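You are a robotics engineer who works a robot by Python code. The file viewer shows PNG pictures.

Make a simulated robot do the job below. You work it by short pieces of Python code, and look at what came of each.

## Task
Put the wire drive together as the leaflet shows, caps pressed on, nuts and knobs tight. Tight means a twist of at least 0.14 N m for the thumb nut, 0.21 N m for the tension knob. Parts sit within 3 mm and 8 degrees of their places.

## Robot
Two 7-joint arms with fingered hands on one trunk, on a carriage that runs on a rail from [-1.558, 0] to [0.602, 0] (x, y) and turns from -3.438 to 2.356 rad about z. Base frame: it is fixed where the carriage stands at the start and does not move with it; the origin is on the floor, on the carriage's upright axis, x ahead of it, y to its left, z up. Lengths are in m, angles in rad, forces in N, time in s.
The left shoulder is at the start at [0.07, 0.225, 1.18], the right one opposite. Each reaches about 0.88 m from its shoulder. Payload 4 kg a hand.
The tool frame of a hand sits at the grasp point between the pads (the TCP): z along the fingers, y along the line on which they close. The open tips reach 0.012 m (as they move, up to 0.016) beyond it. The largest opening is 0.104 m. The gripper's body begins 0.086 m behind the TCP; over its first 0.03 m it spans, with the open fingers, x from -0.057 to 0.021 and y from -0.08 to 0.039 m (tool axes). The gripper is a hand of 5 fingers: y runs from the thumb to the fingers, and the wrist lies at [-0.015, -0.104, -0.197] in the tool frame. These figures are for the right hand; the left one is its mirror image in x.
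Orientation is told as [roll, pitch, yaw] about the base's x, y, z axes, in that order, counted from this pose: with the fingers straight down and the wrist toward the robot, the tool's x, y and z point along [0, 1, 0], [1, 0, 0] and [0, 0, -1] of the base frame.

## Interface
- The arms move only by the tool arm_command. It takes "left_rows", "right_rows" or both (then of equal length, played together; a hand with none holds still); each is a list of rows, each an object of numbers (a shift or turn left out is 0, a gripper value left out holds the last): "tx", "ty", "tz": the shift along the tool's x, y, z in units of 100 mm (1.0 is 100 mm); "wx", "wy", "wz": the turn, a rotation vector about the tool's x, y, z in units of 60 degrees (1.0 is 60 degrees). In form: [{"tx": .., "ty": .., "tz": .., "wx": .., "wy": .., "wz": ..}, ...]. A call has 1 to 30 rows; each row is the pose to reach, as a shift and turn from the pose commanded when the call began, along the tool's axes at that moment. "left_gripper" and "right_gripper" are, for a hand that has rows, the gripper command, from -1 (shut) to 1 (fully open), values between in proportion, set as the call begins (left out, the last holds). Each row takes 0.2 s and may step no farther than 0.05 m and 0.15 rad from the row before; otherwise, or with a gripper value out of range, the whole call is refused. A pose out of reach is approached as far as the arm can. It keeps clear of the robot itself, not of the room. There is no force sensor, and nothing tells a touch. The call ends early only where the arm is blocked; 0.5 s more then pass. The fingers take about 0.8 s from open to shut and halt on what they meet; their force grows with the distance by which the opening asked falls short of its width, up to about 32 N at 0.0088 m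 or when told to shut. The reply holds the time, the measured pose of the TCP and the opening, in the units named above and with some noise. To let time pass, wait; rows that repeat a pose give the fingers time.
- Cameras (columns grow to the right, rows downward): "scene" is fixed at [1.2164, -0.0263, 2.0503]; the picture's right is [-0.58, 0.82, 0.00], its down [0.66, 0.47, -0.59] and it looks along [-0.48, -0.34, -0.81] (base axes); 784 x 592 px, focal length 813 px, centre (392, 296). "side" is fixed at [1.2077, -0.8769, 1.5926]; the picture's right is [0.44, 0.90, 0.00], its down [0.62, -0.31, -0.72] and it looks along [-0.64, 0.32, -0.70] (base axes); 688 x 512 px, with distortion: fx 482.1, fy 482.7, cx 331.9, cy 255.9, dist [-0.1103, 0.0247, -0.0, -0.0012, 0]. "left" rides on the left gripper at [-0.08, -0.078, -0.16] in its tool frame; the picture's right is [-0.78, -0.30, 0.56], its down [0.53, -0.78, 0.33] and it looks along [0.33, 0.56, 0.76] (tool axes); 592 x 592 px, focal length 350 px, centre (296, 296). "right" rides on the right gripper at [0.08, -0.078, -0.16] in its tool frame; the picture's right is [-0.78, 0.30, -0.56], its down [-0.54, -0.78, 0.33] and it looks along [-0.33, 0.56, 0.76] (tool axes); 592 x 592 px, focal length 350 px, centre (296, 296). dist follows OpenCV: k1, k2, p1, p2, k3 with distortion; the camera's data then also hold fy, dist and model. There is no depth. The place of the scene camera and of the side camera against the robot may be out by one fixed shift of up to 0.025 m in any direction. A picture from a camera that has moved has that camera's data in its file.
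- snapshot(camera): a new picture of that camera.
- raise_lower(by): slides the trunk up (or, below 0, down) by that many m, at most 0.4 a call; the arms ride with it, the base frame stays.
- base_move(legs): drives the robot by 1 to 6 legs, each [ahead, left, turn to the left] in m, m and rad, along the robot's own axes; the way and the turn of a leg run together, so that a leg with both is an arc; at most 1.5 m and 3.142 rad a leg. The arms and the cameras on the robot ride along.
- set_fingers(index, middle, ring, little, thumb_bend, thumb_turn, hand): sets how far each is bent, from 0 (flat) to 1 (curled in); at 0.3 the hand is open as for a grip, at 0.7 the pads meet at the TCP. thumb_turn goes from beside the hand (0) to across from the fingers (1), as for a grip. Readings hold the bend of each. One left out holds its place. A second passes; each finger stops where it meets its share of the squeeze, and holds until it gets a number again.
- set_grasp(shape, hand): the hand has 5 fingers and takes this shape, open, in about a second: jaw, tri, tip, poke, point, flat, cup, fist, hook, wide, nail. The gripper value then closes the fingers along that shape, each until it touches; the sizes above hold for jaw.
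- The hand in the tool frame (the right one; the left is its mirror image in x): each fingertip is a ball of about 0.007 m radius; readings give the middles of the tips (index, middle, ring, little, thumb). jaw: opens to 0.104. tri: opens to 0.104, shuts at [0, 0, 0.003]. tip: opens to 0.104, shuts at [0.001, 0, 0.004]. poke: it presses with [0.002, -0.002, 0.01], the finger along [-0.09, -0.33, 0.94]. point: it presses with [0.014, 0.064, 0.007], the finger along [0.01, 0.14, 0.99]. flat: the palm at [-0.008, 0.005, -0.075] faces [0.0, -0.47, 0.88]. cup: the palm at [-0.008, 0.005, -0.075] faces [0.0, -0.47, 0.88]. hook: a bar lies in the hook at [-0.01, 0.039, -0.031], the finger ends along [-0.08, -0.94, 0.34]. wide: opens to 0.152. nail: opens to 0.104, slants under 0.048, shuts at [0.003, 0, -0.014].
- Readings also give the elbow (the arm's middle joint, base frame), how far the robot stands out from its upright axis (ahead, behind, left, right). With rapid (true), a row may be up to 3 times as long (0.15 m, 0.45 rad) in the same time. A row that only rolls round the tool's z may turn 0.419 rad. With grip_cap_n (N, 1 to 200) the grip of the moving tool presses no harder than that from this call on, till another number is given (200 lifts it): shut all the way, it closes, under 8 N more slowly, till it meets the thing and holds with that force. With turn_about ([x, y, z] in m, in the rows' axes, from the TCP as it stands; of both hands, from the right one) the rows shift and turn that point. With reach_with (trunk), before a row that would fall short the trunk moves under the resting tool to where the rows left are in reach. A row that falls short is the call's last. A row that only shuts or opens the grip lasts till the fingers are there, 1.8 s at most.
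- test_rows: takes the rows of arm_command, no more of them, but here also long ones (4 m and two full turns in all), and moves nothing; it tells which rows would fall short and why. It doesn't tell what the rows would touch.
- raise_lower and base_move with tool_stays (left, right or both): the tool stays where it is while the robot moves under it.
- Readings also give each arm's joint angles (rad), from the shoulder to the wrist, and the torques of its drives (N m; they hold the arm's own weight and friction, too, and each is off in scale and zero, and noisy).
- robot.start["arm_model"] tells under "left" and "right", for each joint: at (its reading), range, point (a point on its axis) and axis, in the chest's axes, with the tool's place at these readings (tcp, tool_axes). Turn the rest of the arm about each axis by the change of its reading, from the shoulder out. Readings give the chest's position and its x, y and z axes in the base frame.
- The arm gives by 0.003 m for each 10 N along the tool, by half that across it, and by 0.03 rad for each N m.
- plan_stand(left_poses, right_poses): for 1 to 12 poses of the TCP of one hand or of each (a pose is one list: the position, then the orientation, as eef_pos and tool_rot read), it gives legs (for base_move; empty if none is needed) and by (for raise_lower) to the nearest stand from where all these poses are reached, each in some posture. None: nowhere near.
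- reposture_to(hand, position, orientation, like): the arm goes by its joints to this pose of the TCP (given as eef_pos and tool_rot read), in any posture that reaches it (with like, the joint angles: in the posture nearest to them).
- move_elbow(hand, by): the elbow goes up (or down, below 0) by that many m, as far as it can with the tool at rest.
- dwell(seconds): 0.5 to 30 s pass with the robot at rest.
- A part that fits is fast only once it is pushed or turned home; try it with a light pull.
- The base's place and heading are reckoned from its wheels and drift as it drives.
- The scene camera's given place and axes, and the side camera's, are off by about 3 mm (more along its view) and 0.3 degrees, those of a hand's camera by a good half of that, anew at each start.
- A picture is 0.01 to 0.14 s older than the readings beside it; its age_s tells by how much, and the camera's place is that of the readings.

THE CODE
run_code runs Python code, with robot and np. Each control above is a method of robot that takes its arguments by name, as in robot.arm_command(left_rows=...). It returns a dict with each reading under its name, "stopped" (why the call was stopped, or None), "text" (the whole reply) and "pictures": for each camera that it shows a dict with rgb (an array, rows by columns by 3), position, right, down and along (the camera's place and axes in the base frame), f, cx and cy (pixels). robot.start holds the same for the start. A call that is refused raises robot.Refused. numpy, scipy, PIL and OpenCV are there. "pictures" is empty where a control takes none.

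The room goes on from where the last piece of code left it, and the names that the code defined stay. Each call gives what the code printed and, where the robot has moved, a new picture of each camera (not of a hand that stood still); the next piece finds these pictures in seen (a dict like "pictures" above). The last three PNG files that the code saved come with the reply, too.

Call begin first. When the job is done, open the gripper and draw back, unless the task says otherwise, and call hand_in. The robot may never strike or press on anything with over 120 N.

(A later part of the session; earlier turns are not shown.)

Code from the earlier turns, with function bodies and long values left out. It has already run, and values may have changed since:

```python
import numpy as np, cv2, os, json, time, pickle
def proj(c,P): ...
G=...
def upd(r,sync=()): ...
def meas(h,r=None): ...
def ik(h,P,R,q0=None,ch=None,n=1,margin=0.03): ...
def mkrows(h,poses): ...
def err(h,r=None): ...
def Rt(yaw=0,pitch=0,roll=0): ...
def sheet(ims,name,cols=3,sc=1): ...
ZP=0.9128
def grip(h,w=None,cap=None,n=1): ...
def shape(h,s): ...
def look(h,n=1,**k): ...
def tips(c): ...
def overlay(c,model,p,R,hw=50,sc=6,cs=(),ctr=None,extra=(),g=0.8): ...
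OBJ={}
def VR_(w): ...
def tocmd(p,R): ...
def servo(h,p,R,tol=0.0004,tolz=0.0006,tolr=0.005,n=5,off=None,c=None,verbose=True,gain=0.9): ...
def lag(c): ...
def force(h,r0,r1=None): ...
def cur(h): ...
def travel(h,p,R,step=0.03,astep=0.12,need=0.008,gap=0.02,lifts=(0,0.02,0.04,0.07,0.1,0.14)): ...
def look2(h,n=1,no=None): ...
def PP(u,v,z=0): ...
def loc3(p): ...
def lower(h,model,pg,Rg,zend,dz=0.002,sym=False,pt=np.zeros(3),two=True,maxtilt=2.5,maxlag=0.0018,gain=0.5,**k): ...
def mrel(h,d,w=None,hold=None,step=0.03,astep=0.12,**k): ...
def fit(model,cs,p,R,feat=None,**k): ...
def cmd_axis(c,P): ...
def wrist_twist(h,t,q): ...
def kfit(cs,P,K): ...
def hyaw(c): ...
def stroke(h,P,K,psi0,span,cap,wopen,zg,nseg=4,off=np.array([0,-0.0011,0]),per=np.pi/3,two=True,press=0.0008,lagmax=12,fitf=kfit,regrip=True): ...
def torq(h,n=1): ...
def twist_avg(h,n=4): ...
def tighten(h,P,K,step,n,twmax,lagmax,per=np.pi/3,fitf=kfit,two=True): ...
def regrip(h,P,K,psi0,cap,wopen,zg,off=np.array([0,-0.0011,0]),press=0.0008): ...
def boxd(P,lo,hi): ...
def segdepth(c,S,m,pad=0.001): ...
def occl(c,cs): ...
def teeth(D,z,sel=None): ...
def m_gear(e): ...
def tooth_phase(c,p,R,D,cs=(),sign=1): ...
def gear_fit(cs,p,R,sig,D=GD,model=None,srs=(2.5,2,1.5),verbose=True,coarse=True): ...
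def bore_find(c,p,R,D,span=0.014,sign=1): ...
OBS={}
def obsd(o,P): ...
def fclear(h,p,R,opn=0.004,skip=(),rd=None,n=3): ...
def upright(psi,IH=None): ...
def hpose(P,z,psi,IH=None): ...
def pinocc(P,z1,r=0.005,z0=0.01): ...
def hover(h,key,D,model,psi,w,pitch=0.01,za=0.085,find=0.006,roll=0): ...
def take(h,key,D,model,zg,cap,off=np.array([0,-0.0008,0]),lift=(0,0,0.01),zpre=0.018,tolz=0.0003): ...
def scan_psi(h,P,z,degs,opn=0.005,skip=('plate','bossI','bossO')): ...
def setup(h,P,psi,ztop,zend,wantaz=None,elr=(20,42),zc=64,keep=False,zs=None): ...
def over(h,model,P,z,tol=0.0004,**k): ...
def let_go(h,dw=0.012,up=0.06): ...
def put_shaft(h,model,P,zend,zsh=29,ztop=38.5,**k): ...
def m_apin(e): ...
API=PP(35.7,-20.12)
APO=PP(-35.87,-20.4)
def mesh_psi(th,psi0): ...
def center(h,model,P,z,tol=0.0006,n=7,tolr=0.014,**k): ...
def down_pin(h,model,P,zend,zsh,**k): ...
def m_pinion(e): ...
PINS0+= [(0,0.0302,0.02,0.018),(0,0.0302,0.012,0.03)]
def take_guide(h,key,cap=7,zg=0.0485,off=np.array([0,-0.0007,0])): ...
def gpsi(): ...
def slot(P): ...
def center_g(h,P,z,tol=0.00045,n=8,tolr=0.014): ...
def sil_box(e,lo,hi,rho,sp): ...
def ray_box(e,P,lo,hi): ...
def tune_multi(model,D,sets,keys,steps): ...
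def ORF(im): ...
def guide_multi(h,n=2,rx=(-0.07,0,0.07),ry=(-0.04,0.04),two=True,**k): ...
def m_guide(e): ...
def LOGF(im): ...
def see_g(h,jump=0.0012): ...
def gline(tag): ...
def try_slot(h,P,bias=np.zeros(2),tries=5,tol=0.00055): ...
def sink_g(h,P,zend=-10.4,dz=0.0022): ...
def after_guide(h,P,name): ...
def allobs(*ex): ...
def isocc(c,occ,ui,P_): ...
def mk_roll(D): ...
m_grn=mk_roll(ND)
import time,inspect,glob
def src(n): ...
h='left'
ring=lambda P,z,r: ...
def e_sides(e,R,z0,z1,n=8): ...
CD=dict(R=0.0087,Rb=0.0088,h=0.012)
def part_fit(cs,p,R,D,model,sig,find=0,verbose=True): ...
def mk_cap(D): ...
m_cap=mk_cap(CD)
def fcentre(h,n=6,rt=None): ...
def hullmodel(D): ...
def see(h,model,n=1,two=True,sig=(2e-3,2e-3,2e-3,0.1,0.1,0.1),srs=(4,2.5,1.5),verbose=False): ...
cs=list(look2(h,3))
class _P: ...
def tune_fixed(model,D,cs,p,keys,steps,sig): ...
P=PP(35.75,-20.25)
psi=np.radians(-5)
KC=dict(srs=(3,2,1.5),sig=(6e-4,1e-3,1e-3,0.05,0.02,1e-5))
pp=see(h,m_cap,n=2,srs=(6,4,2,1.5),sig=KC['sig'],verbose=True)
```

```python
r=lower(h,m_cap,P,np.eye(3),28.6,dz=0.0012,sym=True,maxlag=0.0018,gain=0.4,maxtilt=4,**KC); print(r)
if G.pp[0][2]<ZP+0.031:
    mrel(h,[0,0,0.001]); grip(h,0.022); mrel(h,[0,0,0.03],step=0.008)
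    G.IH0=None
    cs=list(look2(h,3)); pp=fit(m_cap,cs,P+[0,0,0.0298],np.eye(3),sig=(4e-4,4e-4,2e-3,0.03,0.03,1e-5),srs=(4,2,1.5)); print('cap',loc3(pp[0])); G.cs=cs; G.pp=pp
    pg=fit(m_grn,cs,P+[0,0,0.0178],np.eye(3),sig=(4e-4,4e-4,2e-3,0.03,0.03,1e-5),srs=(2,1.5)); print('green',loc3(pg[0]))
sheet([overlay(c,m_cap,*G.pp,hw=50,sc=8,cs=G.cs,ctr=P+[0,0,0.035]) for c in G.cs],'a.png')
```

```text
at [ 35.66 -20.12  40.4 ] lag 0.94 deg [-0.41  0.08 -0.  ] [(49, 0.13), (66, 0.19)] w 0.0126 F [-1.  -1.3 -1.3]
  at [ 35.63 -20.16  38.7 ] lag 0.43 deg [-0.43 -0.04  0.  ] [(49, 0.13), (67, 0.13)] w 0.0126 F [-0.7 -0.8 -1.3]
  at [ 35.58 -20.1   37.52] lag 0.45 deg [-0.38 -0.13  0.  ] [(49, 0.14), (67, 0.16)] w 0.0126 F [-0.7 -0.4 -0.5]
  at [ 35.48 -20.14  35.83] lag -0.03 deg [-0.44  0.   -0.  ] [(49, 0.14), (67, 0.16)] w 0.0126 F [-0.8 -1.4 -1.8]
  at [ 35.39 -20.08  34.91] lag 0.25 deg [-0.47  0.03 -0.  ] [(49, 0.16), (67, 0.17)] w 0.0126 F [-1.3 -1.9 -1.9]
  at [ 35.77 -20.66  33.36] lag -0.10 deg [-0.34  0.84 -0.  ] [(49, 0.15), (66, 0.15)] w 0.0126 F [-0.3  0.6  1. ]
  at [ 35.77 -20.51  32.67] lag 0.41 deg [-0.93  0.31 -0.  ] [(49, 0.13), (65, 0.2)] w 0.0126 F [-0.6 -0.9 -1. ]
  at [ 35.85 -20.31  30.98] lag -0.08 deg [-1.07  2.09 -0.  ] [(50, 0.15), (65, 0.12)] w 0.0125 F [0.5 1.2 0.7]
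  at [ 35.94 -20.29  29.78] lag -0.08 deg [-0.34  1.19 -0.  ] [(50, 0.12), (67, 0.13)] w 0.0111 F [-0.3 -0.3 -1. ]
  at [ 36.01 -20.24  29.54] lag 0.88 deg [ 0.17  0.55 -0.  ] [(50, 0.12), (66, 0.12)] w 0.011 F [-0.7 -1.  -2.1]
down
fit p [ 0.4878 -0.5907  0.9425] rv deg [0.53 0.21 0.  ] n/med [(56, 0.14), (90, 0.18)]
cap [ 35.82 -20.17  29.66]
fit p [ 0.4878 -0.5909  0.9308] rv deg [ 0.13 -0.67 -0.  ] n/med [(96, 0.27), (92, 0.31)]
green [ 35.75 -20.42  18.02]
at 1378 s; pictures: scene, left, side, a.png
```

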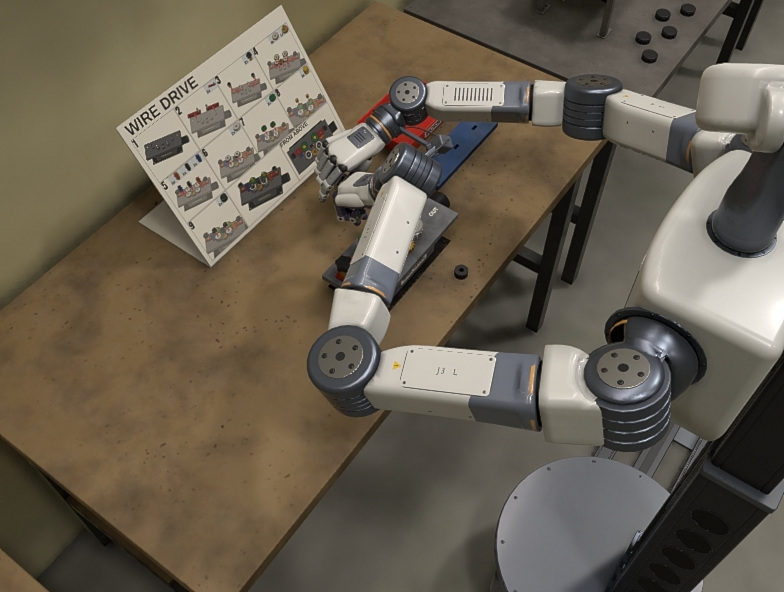

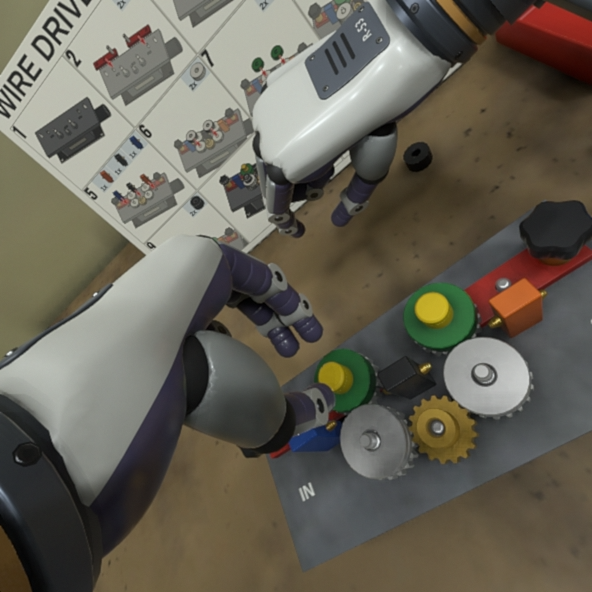

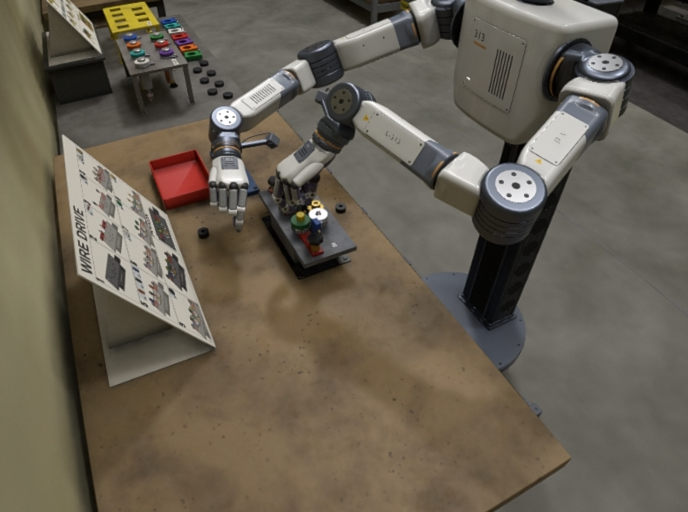

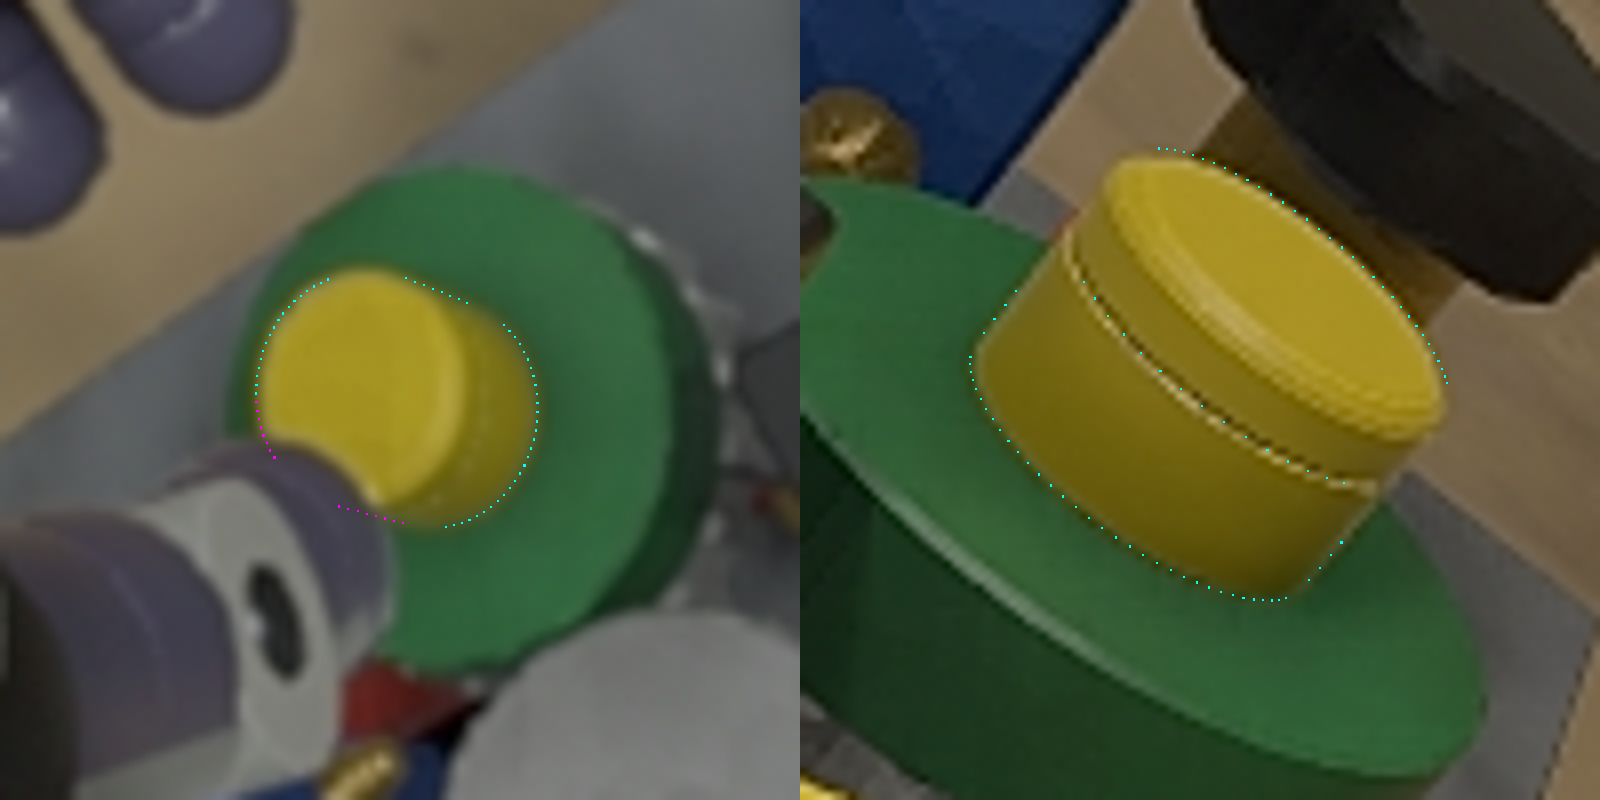

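```python
OBS['capI']=('c',35.8,-20.25,9,30,43.7); OBS['capO']=('c',-35.85,-20.4,9,30,43.7); PINS0.append((0.036,-0.0203,0.011,0.045))
mrel(h,[0,0,0.03],step=0.015)
print(src('shape') ,src('servo'),src('tips'),src('lag'))
shape(h,'poke'); print(np.array(G.last['left_fingertips']).round(4),G.last['left_gripper_width'])
f=np.array([0.09,-0.33,0.94]); f/=np.linalg.norm(f)
def Rpoke(psi,k=1.0):
    R=Rt(psi); z=R@f; a=np.cross(z,[0,0,-1.]); s=np.linalg.norm(a); return VR_(a/s*np.arctan2(s,-z[2])*k)@R
tip=np.array(G.last['left_fingertips'])[0]
for P_ in (API,APO):
  for psi_ in (-0.4,0,0.3):
    for k in (0.5,1):
        R=Rpoke(psi_,k); p=P_+[0,0,0.0437+0.006]-R@tip; e,q=ik(h,*tocmd(p,R))[0]
        print(psi_,k,round(e,4),q.round(2),fclear(h,p,R,opn=0,skip=('plate','capI' if P_ is API else 'capO')))
```

```text
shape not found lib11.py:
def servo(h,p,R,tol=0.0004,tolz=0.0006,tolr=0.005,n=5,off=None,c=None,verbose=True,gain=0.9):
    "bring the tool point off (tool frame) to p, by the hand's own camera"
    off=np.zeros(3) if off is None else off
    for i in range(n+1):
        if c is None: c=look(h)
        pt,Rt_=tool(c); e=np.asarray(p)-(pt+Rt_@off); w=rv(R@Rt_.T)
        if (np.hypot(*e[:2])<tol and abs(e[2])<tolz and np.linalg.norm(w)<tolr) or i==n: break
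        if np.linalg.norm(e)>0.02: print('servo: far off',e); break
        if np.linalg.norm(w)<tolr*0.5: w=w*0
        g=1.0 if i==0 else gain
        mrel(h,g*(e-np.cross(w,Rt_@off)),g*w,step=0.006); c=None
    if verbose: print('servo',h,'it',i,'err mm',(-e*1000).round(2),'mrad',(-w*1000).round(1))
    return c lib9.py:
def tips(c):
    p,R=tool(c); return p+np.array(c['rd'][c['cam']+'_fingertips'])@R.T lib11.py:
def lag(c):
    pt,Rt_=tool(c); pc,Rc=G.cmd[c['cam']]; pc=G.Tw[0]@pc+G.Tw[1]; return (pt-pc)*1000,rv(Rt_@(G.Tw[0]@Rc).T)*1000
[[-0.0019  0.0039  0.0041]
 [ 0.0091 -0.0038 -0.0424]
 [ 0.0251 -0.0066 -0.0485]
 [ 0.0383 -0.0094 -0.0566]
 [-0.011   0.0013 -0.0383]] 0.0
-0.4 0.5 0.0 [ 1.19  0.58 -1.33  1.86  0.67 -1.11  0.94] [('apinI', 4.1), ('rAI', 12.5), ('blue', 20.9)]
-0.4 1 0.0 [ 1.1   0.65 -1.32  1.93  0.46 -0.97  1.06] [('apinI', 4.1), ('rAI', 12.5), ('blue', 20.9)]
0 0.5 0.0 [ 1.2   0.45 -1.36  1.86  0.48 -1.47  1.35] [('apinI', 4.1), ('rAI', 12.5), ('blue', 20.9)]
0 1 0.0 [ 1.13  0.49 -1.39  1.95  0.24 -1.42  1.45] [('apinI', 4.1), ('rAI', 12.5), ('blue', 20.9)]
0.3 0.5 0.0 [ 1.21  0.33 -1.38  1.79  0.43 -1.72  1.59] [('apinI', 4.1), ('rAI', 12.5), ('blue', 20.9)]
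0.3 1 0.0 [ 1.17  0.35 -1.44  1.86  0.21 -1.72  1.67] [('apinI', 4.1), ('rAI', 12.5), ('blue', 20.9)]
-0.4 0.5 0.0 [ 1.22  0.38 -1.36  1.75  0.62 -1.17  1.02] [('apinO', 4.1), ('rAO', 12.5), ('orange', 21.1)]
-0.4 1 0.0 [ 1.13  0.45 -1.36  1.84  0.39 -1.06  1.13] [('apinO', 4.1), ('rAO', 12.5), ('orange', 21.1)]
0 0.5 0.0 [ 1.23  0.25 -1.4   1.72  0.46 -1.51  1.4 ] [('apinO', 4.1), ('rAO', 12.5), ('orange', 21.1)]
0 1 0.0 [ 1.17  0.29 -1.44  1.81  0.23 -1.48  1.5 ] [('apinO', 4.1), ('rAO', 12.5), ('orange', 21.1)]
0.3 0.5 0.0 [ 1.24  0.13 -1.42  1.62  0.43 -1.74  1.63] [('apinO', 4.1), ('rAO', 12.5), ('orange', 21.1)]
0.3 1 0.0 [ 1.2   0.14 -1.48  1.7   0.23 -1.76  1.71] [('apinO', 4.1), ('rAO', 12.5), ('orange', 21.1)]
at 1380 s; pictures: scene, left, side
```

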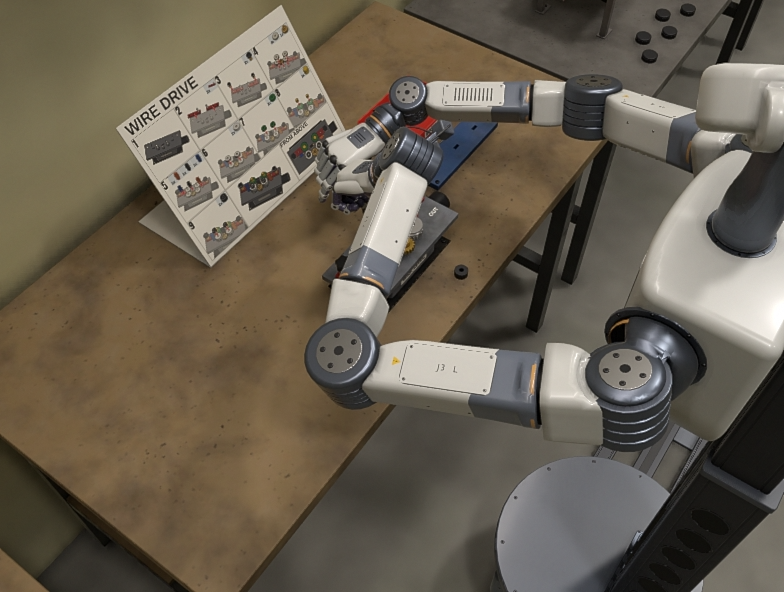

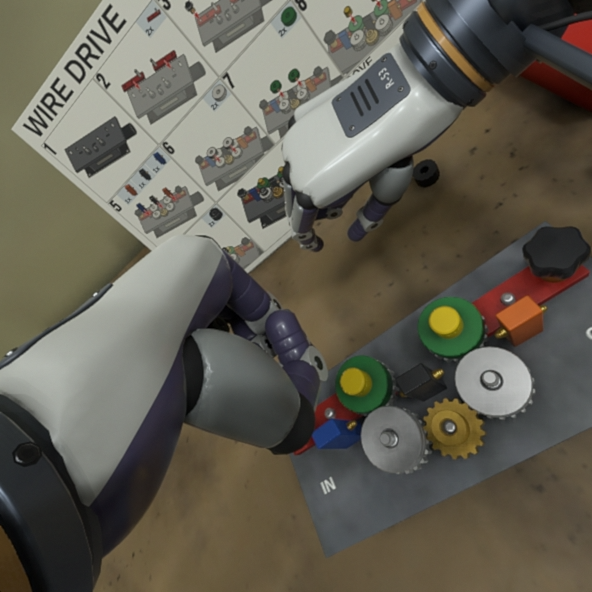

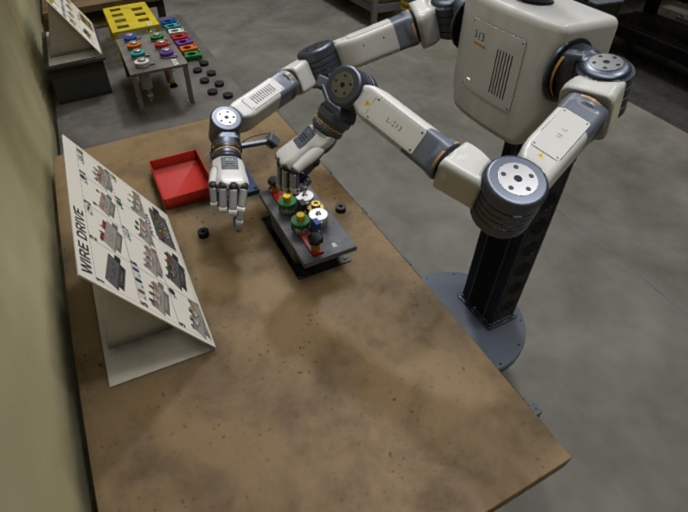

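```python
open('lib43.py','w').write('''
def press(h,P,R,ztop,fmax=30,dmax=0.016,step=0.0015,obs=True):
    tip=np.array(G.last[h+'_fingertips'])[0]; pg=P+[0,0,ztop/1000+0.006]
    travel(h,pg+[0,0,0.02]-R@tip,R,step=0.015,astep=0.08)
    c=servo(h,pg+[0,0,0.02],R,tol=0.001,tolz=0.002,tolr=0.02,n=1,off=tip)
    mrel(h,[0,0,-0.017],step=0.006)
    c=servo(h,pg+[0,0,0.003],R,tol=0.0007,tolz=0.001,tolr=0.02,n=3,off=tip)
    r0=G.last; d=0; out=[]
    while d<dmax+0.003:
        mrel(h,[0,0,-step],step=0.002); d+=step; c=look(h); F=force(h,r0); t=tips(c)[0]
        print('d %.1f'%(d*1000),'tip',loc3(t),'in tool',(np.array(G.last[h+'_fingertips'])[0]*1000).round(1),'lag',lag(c)[0].round(1),'F',F.round(1))
        if abs(F[2])>fmax or np.hypot(*(t-P)[:2])>0.0055 or not G.ok: break
    G.pd=d; return F
''');exec(open('lib43.py').read())
G.occO=[]
P=PP(35.8,-20.25); Rp=Rpoke(-0.1,0.8)
F=press(h,P,Rp,43.7,fmax=28)
cs=list(look2(h,2)); sheet([overlay(c,m_cap,P+[0,0,0.0297],np.eye(3),hw=70,sc=5,cs=cs,ctr=P+[0,0,0.045]) for c in cs],'a.png')
```

```text
servo left it 1 err mm [0.67 0.13 0.29] mrad [ 1.7 -4.2 -0.2]
servo left it 0 err mm [-0.33  0.21  0.79] mrad [ 2.5 -5.  -0.4]
d 1.5 tip [ 36.85 -15.59  51.08] in tool [-1.8 -0.1  3.3] lag [-0.7 -1.2  2.6] F [0.2 0.6 0.2]
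d 3.0 tip [ 36.92 -15.67  50.29] in tool [-1.8 -0.1  3.3] lag [-0.6 -1.3  3.4] F [ 0.6  1.2 -0.4]
d 4.5 tip [ 36.78 -15.61  50.41] in tool [-1.8 -0.1  3.3] lag [-0.7 -1.2  5. ] F [ 0.8  2.1 -2.2]
d 6.0 tip [ 37.05 -16.29  51.01] in tool [-1.7  0.9  2.9] lag [-0.5 -1.   6.4] F [-0.6  1.3 -6.2]
d 7.5 tip [ 36.65 -15.86  51.03] in tool [-1.7  0.9  2.9] lag [-0.9 -0.6  7.9] F [-1.1  0.1 -8.3]
d 9.0 tip [ 36.65 -15.59  50.99] in tool [-1.7  0.9  2.9] lag [-0.9 -0.3  9.4] F [ 0.1  0.7 -9.7]
d 10.5 tip [ 36.72 -16.14  50.92] in tool [-1.7  0.9  2.9] lag [-0.8 -0.8 10.8] F [  0.2   0.6 -11.3]
!! off left [-0.0028  0.0002  0.0121] [-0.0107  0.0026  0.0016] time: 1388.4
left_eef_pos: [0.4908, -0.5859, 0.9659]
left_tool_rot: [-0.077, -0.28, -1.659]
left_gripper_width: 0.0
left_shape: poke
left_bend: [0.71, 0.93, 0.95, 0.96, 1.0, 1.0]
left_fingertips: [[-0.0033, -0.0009, 0.0034], [0.009, -0.0041, -0.0465], [0.0251, -0.007, -0.0548], [0.0371, -0.0092, -0.
d 12.0 tip [ 35.44 -15.    49.38] in tool [-3.3 -0.9  3.4] lag [ 2.2 -1.6 -0.5] F [  0.6   2.1 -12.3]
at 1388 s; pictures: scene, left, side, a.png
```

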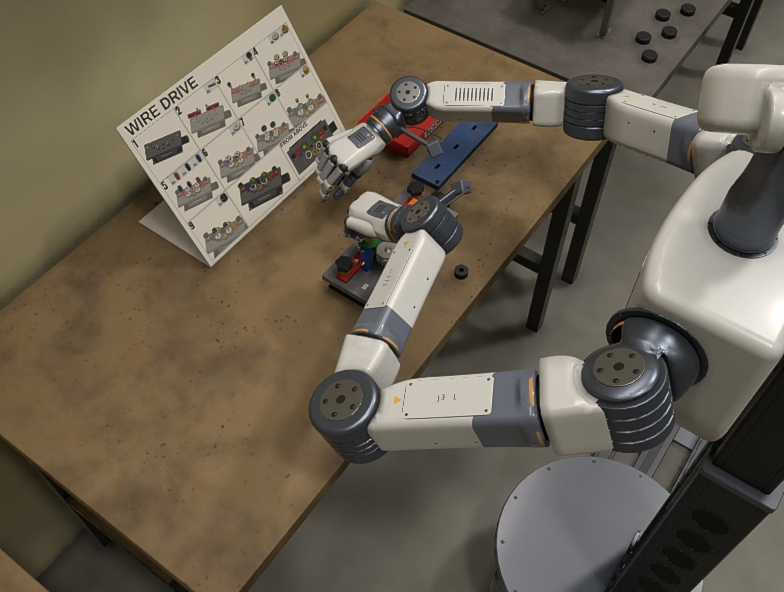

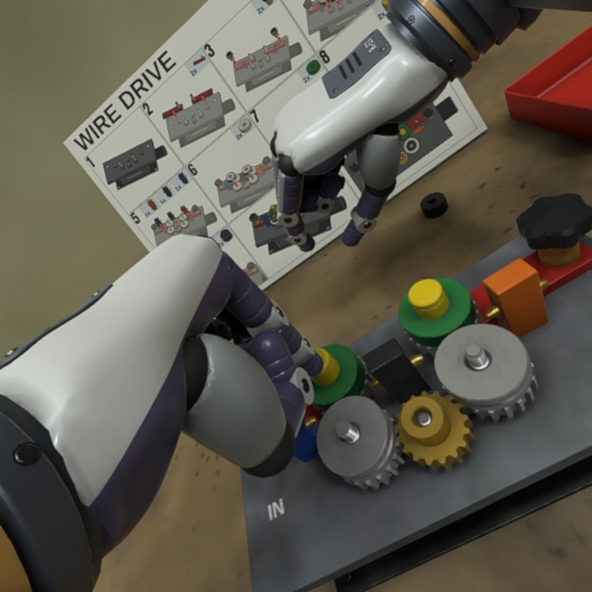

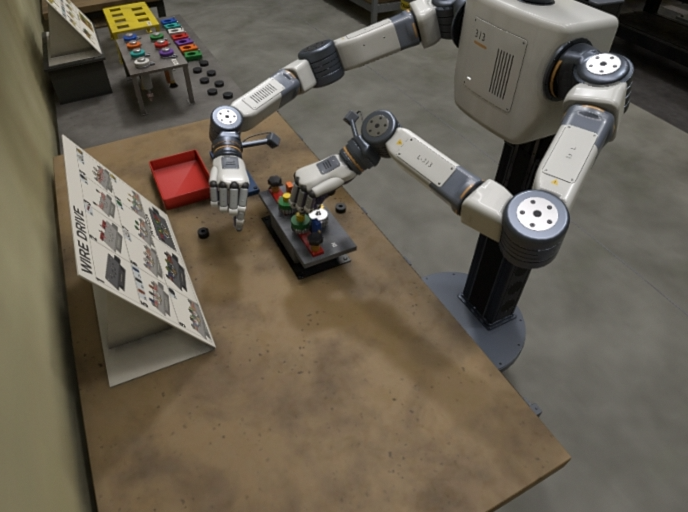

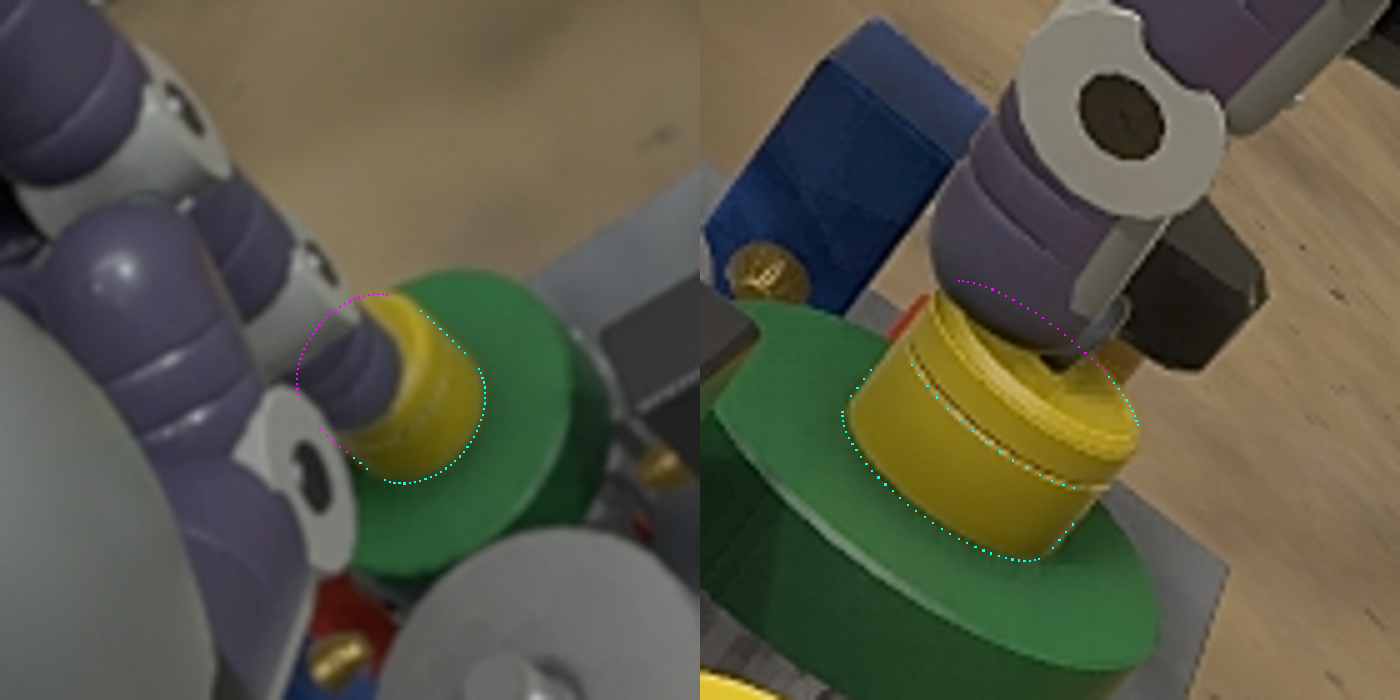

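```python
print(G.last['text']); print(G.last.get('stopped'))
print(src('play')); print(src('tocmd')); print(src('cur')); print(G.cmd[h][0],G.last[h+'_eef_pos'])
import dis
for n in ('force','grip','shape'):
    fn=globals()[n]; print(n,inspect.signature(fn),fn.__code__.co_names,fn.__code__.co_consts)
```

```text
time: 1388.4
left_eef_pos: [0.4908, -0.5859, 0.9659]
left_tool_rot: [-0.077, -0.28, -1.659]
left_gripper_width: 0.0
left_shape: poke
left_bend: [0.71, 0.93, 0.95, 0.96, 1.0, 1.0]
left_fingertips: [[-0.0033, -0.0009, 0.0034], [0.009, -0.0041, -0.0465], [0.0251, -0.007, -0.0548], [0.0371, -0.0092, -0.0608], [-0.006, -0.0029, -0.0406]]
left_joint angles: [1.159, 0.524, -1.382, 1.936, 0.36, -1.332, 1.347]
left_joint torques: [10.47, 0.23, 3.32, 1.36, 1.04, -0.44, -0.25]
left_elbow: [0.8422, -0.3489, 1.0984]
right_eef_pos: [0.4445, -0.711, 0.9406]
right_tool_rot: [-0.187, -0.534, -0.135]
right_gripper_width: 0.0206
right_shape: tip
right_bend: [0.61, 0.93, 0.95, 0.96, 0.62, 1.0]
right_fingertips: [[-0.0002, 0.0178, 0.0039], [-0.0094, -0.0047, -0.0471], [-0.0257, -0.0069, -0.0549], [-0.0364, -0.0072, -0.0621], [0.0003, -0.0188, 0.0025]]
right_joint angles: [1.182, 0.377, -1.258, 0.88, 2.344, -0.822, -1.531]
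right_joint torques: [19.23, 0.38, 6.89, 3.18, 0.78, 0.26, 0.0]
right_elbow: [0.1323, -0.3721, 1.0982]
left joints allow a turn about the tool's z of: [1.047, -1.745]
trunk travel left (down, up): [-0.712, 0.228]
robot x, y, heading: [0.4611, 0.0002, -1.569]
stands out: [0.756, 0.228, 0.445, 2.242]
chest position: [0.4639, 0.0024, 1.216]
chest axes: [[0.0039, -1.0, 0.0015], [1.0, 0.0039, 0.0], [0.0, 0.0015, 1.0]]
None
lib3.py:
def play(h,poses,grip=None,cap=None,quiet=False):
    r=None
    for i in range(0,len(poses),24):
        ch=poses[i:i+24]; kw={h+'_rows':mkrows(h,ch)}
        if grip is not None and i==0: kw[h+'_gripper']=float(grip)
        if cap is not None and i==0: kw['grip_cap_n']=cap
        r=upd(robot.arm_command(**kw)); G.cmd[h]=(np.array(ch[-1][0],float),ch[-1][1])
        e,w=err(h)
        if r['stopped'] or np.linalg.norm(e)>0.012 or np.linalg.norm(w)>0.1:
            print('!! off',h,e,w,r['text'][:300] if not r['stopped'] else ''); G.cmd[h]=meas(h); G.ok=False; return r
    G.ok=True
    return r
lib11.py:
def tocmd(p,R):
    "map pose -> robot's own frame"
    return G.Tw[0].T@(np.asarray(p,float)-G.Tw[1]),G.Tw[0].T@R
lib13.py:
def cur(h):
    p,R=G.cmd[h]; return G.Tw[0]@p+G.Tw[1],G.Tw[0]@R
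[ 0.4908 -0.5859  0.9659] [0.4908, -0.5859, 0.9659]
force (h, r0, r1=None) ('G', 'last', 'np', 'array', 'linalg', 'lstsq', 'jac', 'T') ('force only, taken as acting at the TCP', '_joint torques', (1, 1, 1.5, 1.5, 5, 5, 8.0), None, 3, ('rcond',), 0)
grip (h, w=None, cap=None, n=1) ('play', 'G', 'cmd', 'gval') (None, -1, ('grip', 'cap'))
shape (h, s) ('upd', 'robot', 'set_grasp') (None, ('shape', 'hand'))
at 1388 s; pictures: none, as the robot has not moved
```

```python
print(src('err'))
pm,Rm=meas(h); e_=np.array([-0.0028,0.0002,0.0121]); w_=np.array([-0.0107,0.0026,0.0016])
G.cmd[h]=(pm-e_,VR_(-w_)@Rm); print(err(h))
G.guard=0.012
open('lib44.py','w').write('''
def play(h,poses,grip=None,cap=None,quiet=False):
    r=None
    for i in range(0,len(poses),24):
        ch=poses[i:i+24]; kw={h+'_rows':mkrows(h,ch)}
        if grip is not None and i==0: kw[h+'_gripper']=float(grip)
        if cap is not None and i==0: kw['grip_cap_n']=cap
        r=upd(robot.arm_command(**kw)); G.cmd[h]=(np.array(ch[-1][0],float),ch[-1][1])
        e,w=err(h)
        if r['stopped'] or np.linalg.norm(e)>G.guard or np.linalg.norm(w)>0.1:
            print('!! off',h,e,w,r['stopped'])
            if r['stopped']: G.cmd[h]=meas(h)
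            G.ok=False; return r
    G.ok=True
    return r
''');exec(open('lib44.py').read())
G.guard=0.04
r1=G.last; play(h,[G.cmd[h]]*5); print('after 1 s',force(h,r1).round(1),err(h))
mrel(h,[0,0,0.020],step=0.005); print('lifted',force(h,r1).round(1),err(h),np.array(G.last[h+'_fingertips'])[0])
G.guard=0.012
```

```text
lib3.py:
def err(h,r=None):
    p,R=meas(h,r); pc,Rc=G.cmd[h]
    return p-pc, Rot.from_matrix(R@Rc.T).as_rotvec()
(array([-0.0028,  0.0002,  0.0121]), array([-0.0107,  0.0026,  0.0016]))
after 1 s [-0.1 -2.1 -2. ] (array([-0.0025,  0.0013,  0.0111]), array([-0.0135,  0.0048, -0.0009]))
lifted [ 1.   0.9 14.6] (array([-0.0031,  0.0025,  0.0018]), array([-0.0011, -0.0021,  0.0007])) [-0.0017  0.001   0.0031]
at 1391 s; pictures: scene, left, side
```

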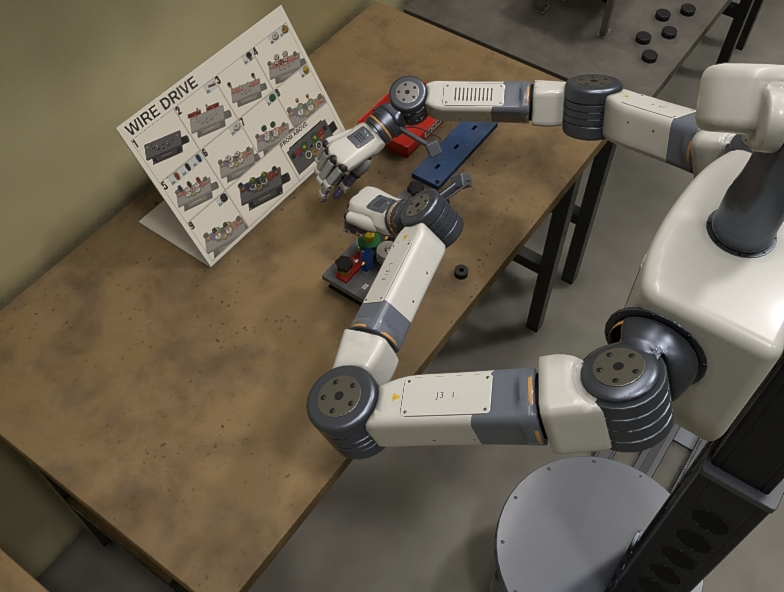

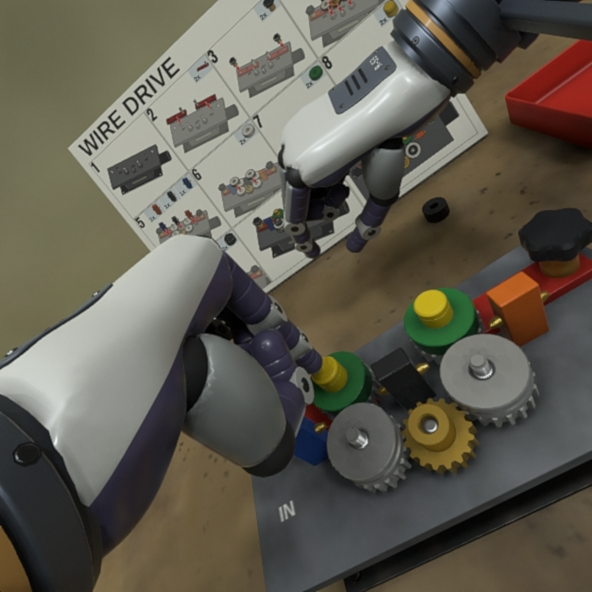

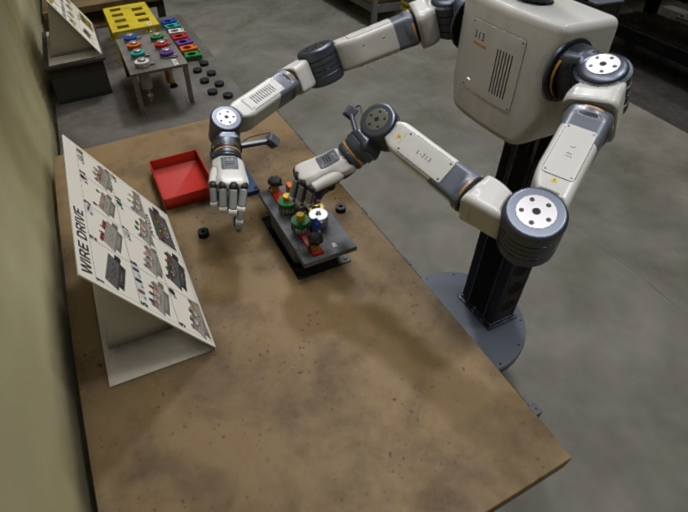

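```python
G.cmd[h]=meas(h)
open('lib45.py','w').write('''
def press(h,P,R,ztop,fmax=30,dmax=0.028,step=0.003,far=True):
    tip=np.array([-0.0018,0.0005,0.0032]); pg=P+[0,0.0018,ztop/1000+0.0073]
    if far:
        travel(h,pg+[0,0,0.02]-R@tip,R,step=0.015,astep=0.08)
        c=servo(h,pg+[0,0,0.02],R,tol=0.001,tolz=0.002,tolr=0.02,n=1,off=tip)
        mrel(h,[0,0,-0.016],step=0.006)
    c=servo(h,pg+[0,0,0.004],R,tol=0.0007,tolz=0.001,tolr=0.02,n=3,off=tip)
    r0=G.last; d=0; G.guard=0.04
    try:
        while d<dmax+0.004:
            mrel(h,[0,0,-step],step=0.0015); d+=step; c=look(h); F=force(h,r0); t=tips(c)[0]
            print('d %.1f'%(d*1000),'tip',loc3(t),'in tool',(np.array(G.last[h+'_fingertips'])[0]*1000).round(1),'lag',lag(c)[0].round(1),'F',F.round(1))
            if abs(F[2])>fmax or np.hypot(*(t-pg)[:2])>0.0045 or not G.ok: break
        play(h,[G.cmd[h]]*4); cs=list(look2(h,2)); r1=G.last
        mrel(h,[0,0,d+0.012],step=0.005); print('unloaded by',force(h,r1).round(1),err(h)[0].round(4))
    finally: G.guard=0.012
    return cs
''');exec(open('lib45.py').read())
cs=press(h,P,Rp,43.7,fmax=28,far=False)
cs2=list(look2(h,3)); pp=fit(m_cap,cs2,P+[0,0,0.0297],np.eye(3),sig=(4e-4,4e-4,2e-3,0.03,0.03,1e-5),srs=(4,2,1.5)); print('cap',loc3(pp[0]))
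sheet([overlay(c,m_cap,P+[0,0,0.0297],np.eye(3),hw=60,sc=5,cs=cs,ctr=P+[0,0,0.045]) for c in cs+cs2[1:]],'a.png')
```

```text
servo left it 2 err mm [ 0.04 -0.37 -0.05] mrad [-1. -3. -0.]
d 3.0 tip [ 35.19 -18.63  52.35] in tool [-2.5  0.5  2.9] lag [ 2.9 -3.4  1.9] F [-0.2 -0.8 -0.7]
d 6.0 tip [ 35.07 -17.68  50.49] in tool [-2.1 -1.2  3. ] lag [ 2.2 -4.   3.6] F [ 0.7  0.8 -3.1]
d 9.0 tip [ 34.74 -19.32  51.54] in tool [-2.2  1.2  2.9] lag [ 2.2 -3.3  6.9] F [ 0.9 -0.7 -9.6]
d 12.0 tip [ 34.7  -19.58  51.27] in tool [-2.2  1.2  2.9] lag [ 2.1 -3.6  9.6] F [  0.2   0.6 -14.1]
d 15.0 tip [ 34.88 -17.29  49.98] in tool [-3.  -3.1  2.2] lag [ 2.7 -5.7 11.8] F [ -0.8   3.7 -15.7]
d 18.0 tip [ 34.51 -18.98  51.93] in tool [-2.6 -0.6  1.8] lag [ 2.1 -5.  15.7] F [  0.9   3.  -21.2]
d 21.0 tip [ 34.59 -18.95  51.85] in tool [-2.6 -0.6  1.8] lag [ 2.2 -5.  18.6] F [ -0.6   2.8 -28.1]
unloaded by [ 0.3 -5.8 27.6] [-0.0005 -0.0003  0.0008]
fit p [ 0.4877 -0.5908  0.943 ] rv deg [0.02 0.33 0.  ] n/med [(58, 0.14), (88, 0.11)]
cap [ 35.69 -20.29  30.17]
at 1402 s; pictures: scene, left, side, a.png
```

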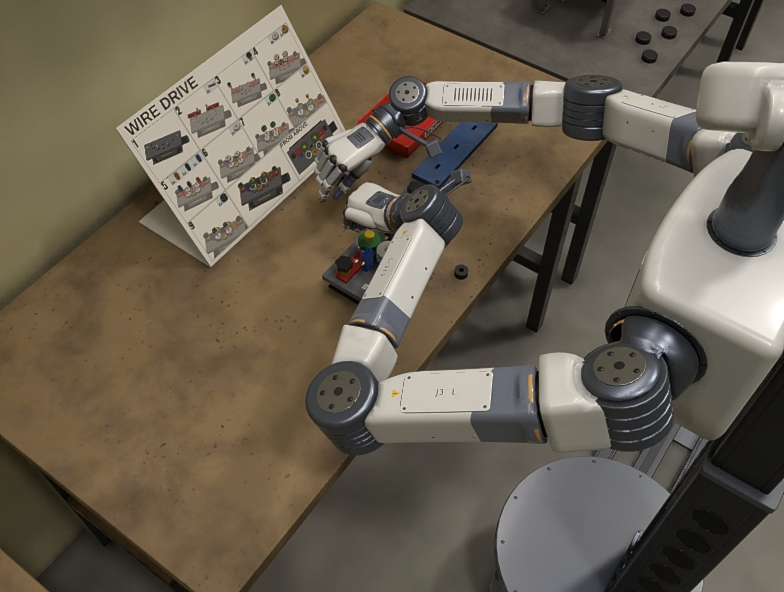

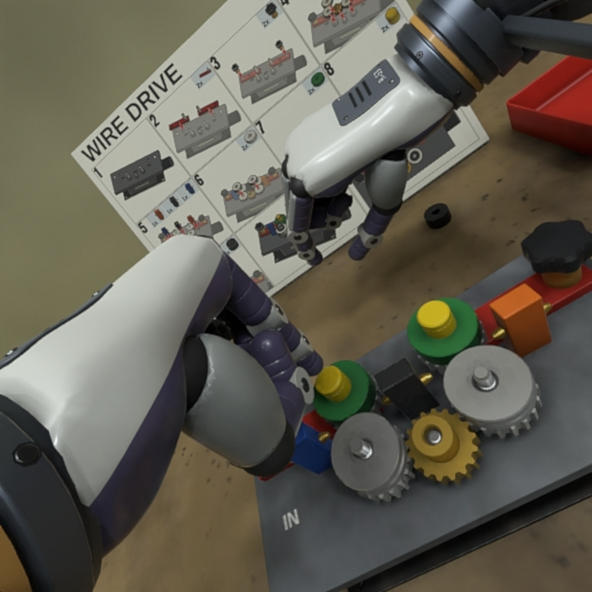

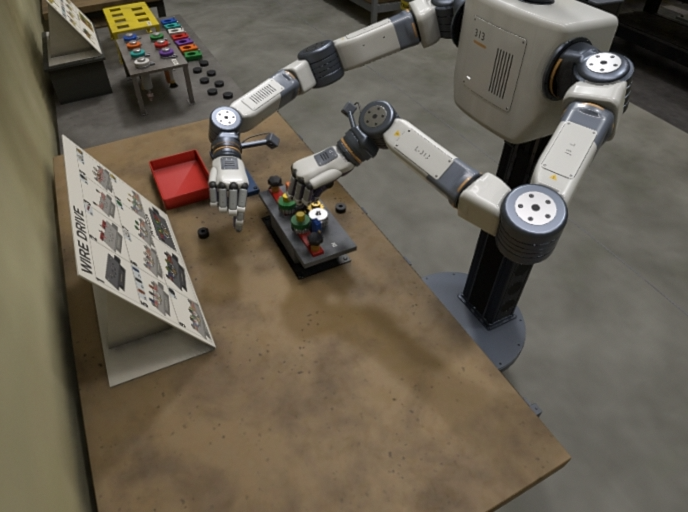

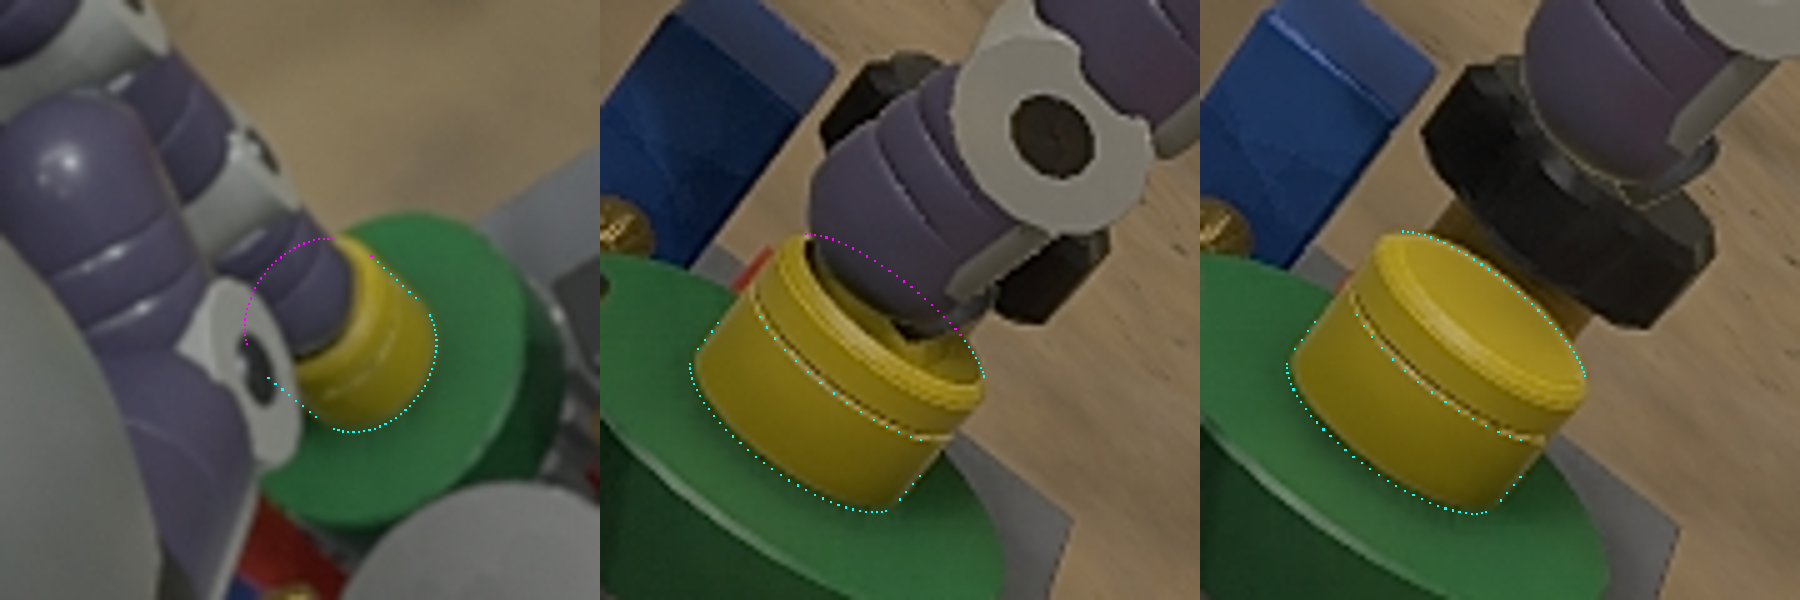

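```python
po,Ro_=cur('right'); travel('right',po+[-0.0716,0,0],Ro_,step=0.02)
P=PP(-35.85,-20.4)
cs0=list(look2(h,3)); pp=fit(m_cap,cs0[1:],P+[0,0,0.0297],np.eye(3),sig=(1e-5,1e-5,2e-3,1e-5,1e-5,1e-5),srs=(4,2,1.5)); print('cap before',loc3(pp[0]))
cs=press(h,P,Rp,43.7,fmax=27,far=True)
cs2=list(look2(h,3)); pp=fit(m_cap,cs2[1:],P+[0,0,0.0297],np.eye(3),sig=(1e-5,1e-5,2e-3,1e-5,1e-5,1e-5),srs=(4,2,1.5)); print('cap after',loc3(pp[0]))
pp=fit(m_cap,cs2,P+[0,0,0.0297],np.eye(3),sig=(4e-4,4e-4,2e-3,0.03,0.03,1e-5),srs=(4,2,1.5)); print('cap',loc3(pp[0]))
sheet([overlay(c,m_cap,P+[0,0,0.0297],np.eye(3),hw=60,sc=5,cs=cs,ctr=P+[0,0,0.045]) for c in [cs0[1],cs[1],cs2[1]]],'a.png')
```

```text
fit p [ 0.4162 -0.5909  0.9425] rv deg [-0. -0.  0.] n/med [(90, 0.17)]
cap before [-35.85 -20.4   29.69]
servo left it 1 err mm [0.44 0.15 0.19] mrad [-1.7 -2.8 -0.9]
servo left it 0 err mm [0.28 0.22 0.22] mrad [-0.8 -3.5 -0.5]
d 3.0 tip [-36.07 -16.05  52.48] in tool [-2.4 -1.5  3. ] lag [ 3.3 -4.   2. ] F [ 0.1 -0.3 -0.3]
d 6.0 tip [-36.34 -16.01  49.86] in tool [-2.4 -1.5  3. ] lag [ 3.  -3.9  2.4] F [-0.2 -0.3 -0.6]
d 9.0 tip [-36.52 -16.66  51.17] in tool [-2.7 -0.5  2.3] lag [ 3.2 -3.8  5.7] F [-0.8 -0.2 -5.8]
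d 12.0 tip [-36.53 -16.71  50.98] in tool [-2.7 -0.5  2.3] lag [ 3.2 -3.9  8.5] F [ -2.4  -3.1 -11.6]
d 15.0 tip [-35.6  -16.37  49.71] in tool [-1.6 -1.   2.8] lag [ 3.  -3.7 11. ] F [ -2.9  -1.5 -15.1]
d 18.0 tip [-36.04 -16.79  50.83] in tool [-1.9  0.2  2.7] lag [ 3.  -3.1 14.6] F [ -2.6  -3.7 -19.4]
d 21.0 tip [-36.04 -16.72  50.63] in tool [-1.9  0.2  2.7] lag [ 3.  -3.  17.4] F [ -2.2  -2.3 -23.6]
d 24.0 tip [-36.12 -17.39  50.1 ] in tool [-1.8  1.4  3.6] lag [ 3.  -2.2 20.4] F [ -5.1  -4.4 -29.7]
unloaded by [ 5.   3.8 29.5] [ 0.0005 -0.0024  0.0005]
fit p [ 0.4162 -0.5909  0.9432] rv deg [0. 0. 0.] n/med [(90, 0.24)]
cap after [-35.85 -20.4   30.41]
fit p [ 0.4162 -0.5912  0.9431] rv deg [-0.02  0.05 -0.  ] n/med [(66, 0.14), (90, 0.12)]
cap [-35.77 -20.72  30.34]
at 1416 s; pictures: scene, right, left, side, a.png
```

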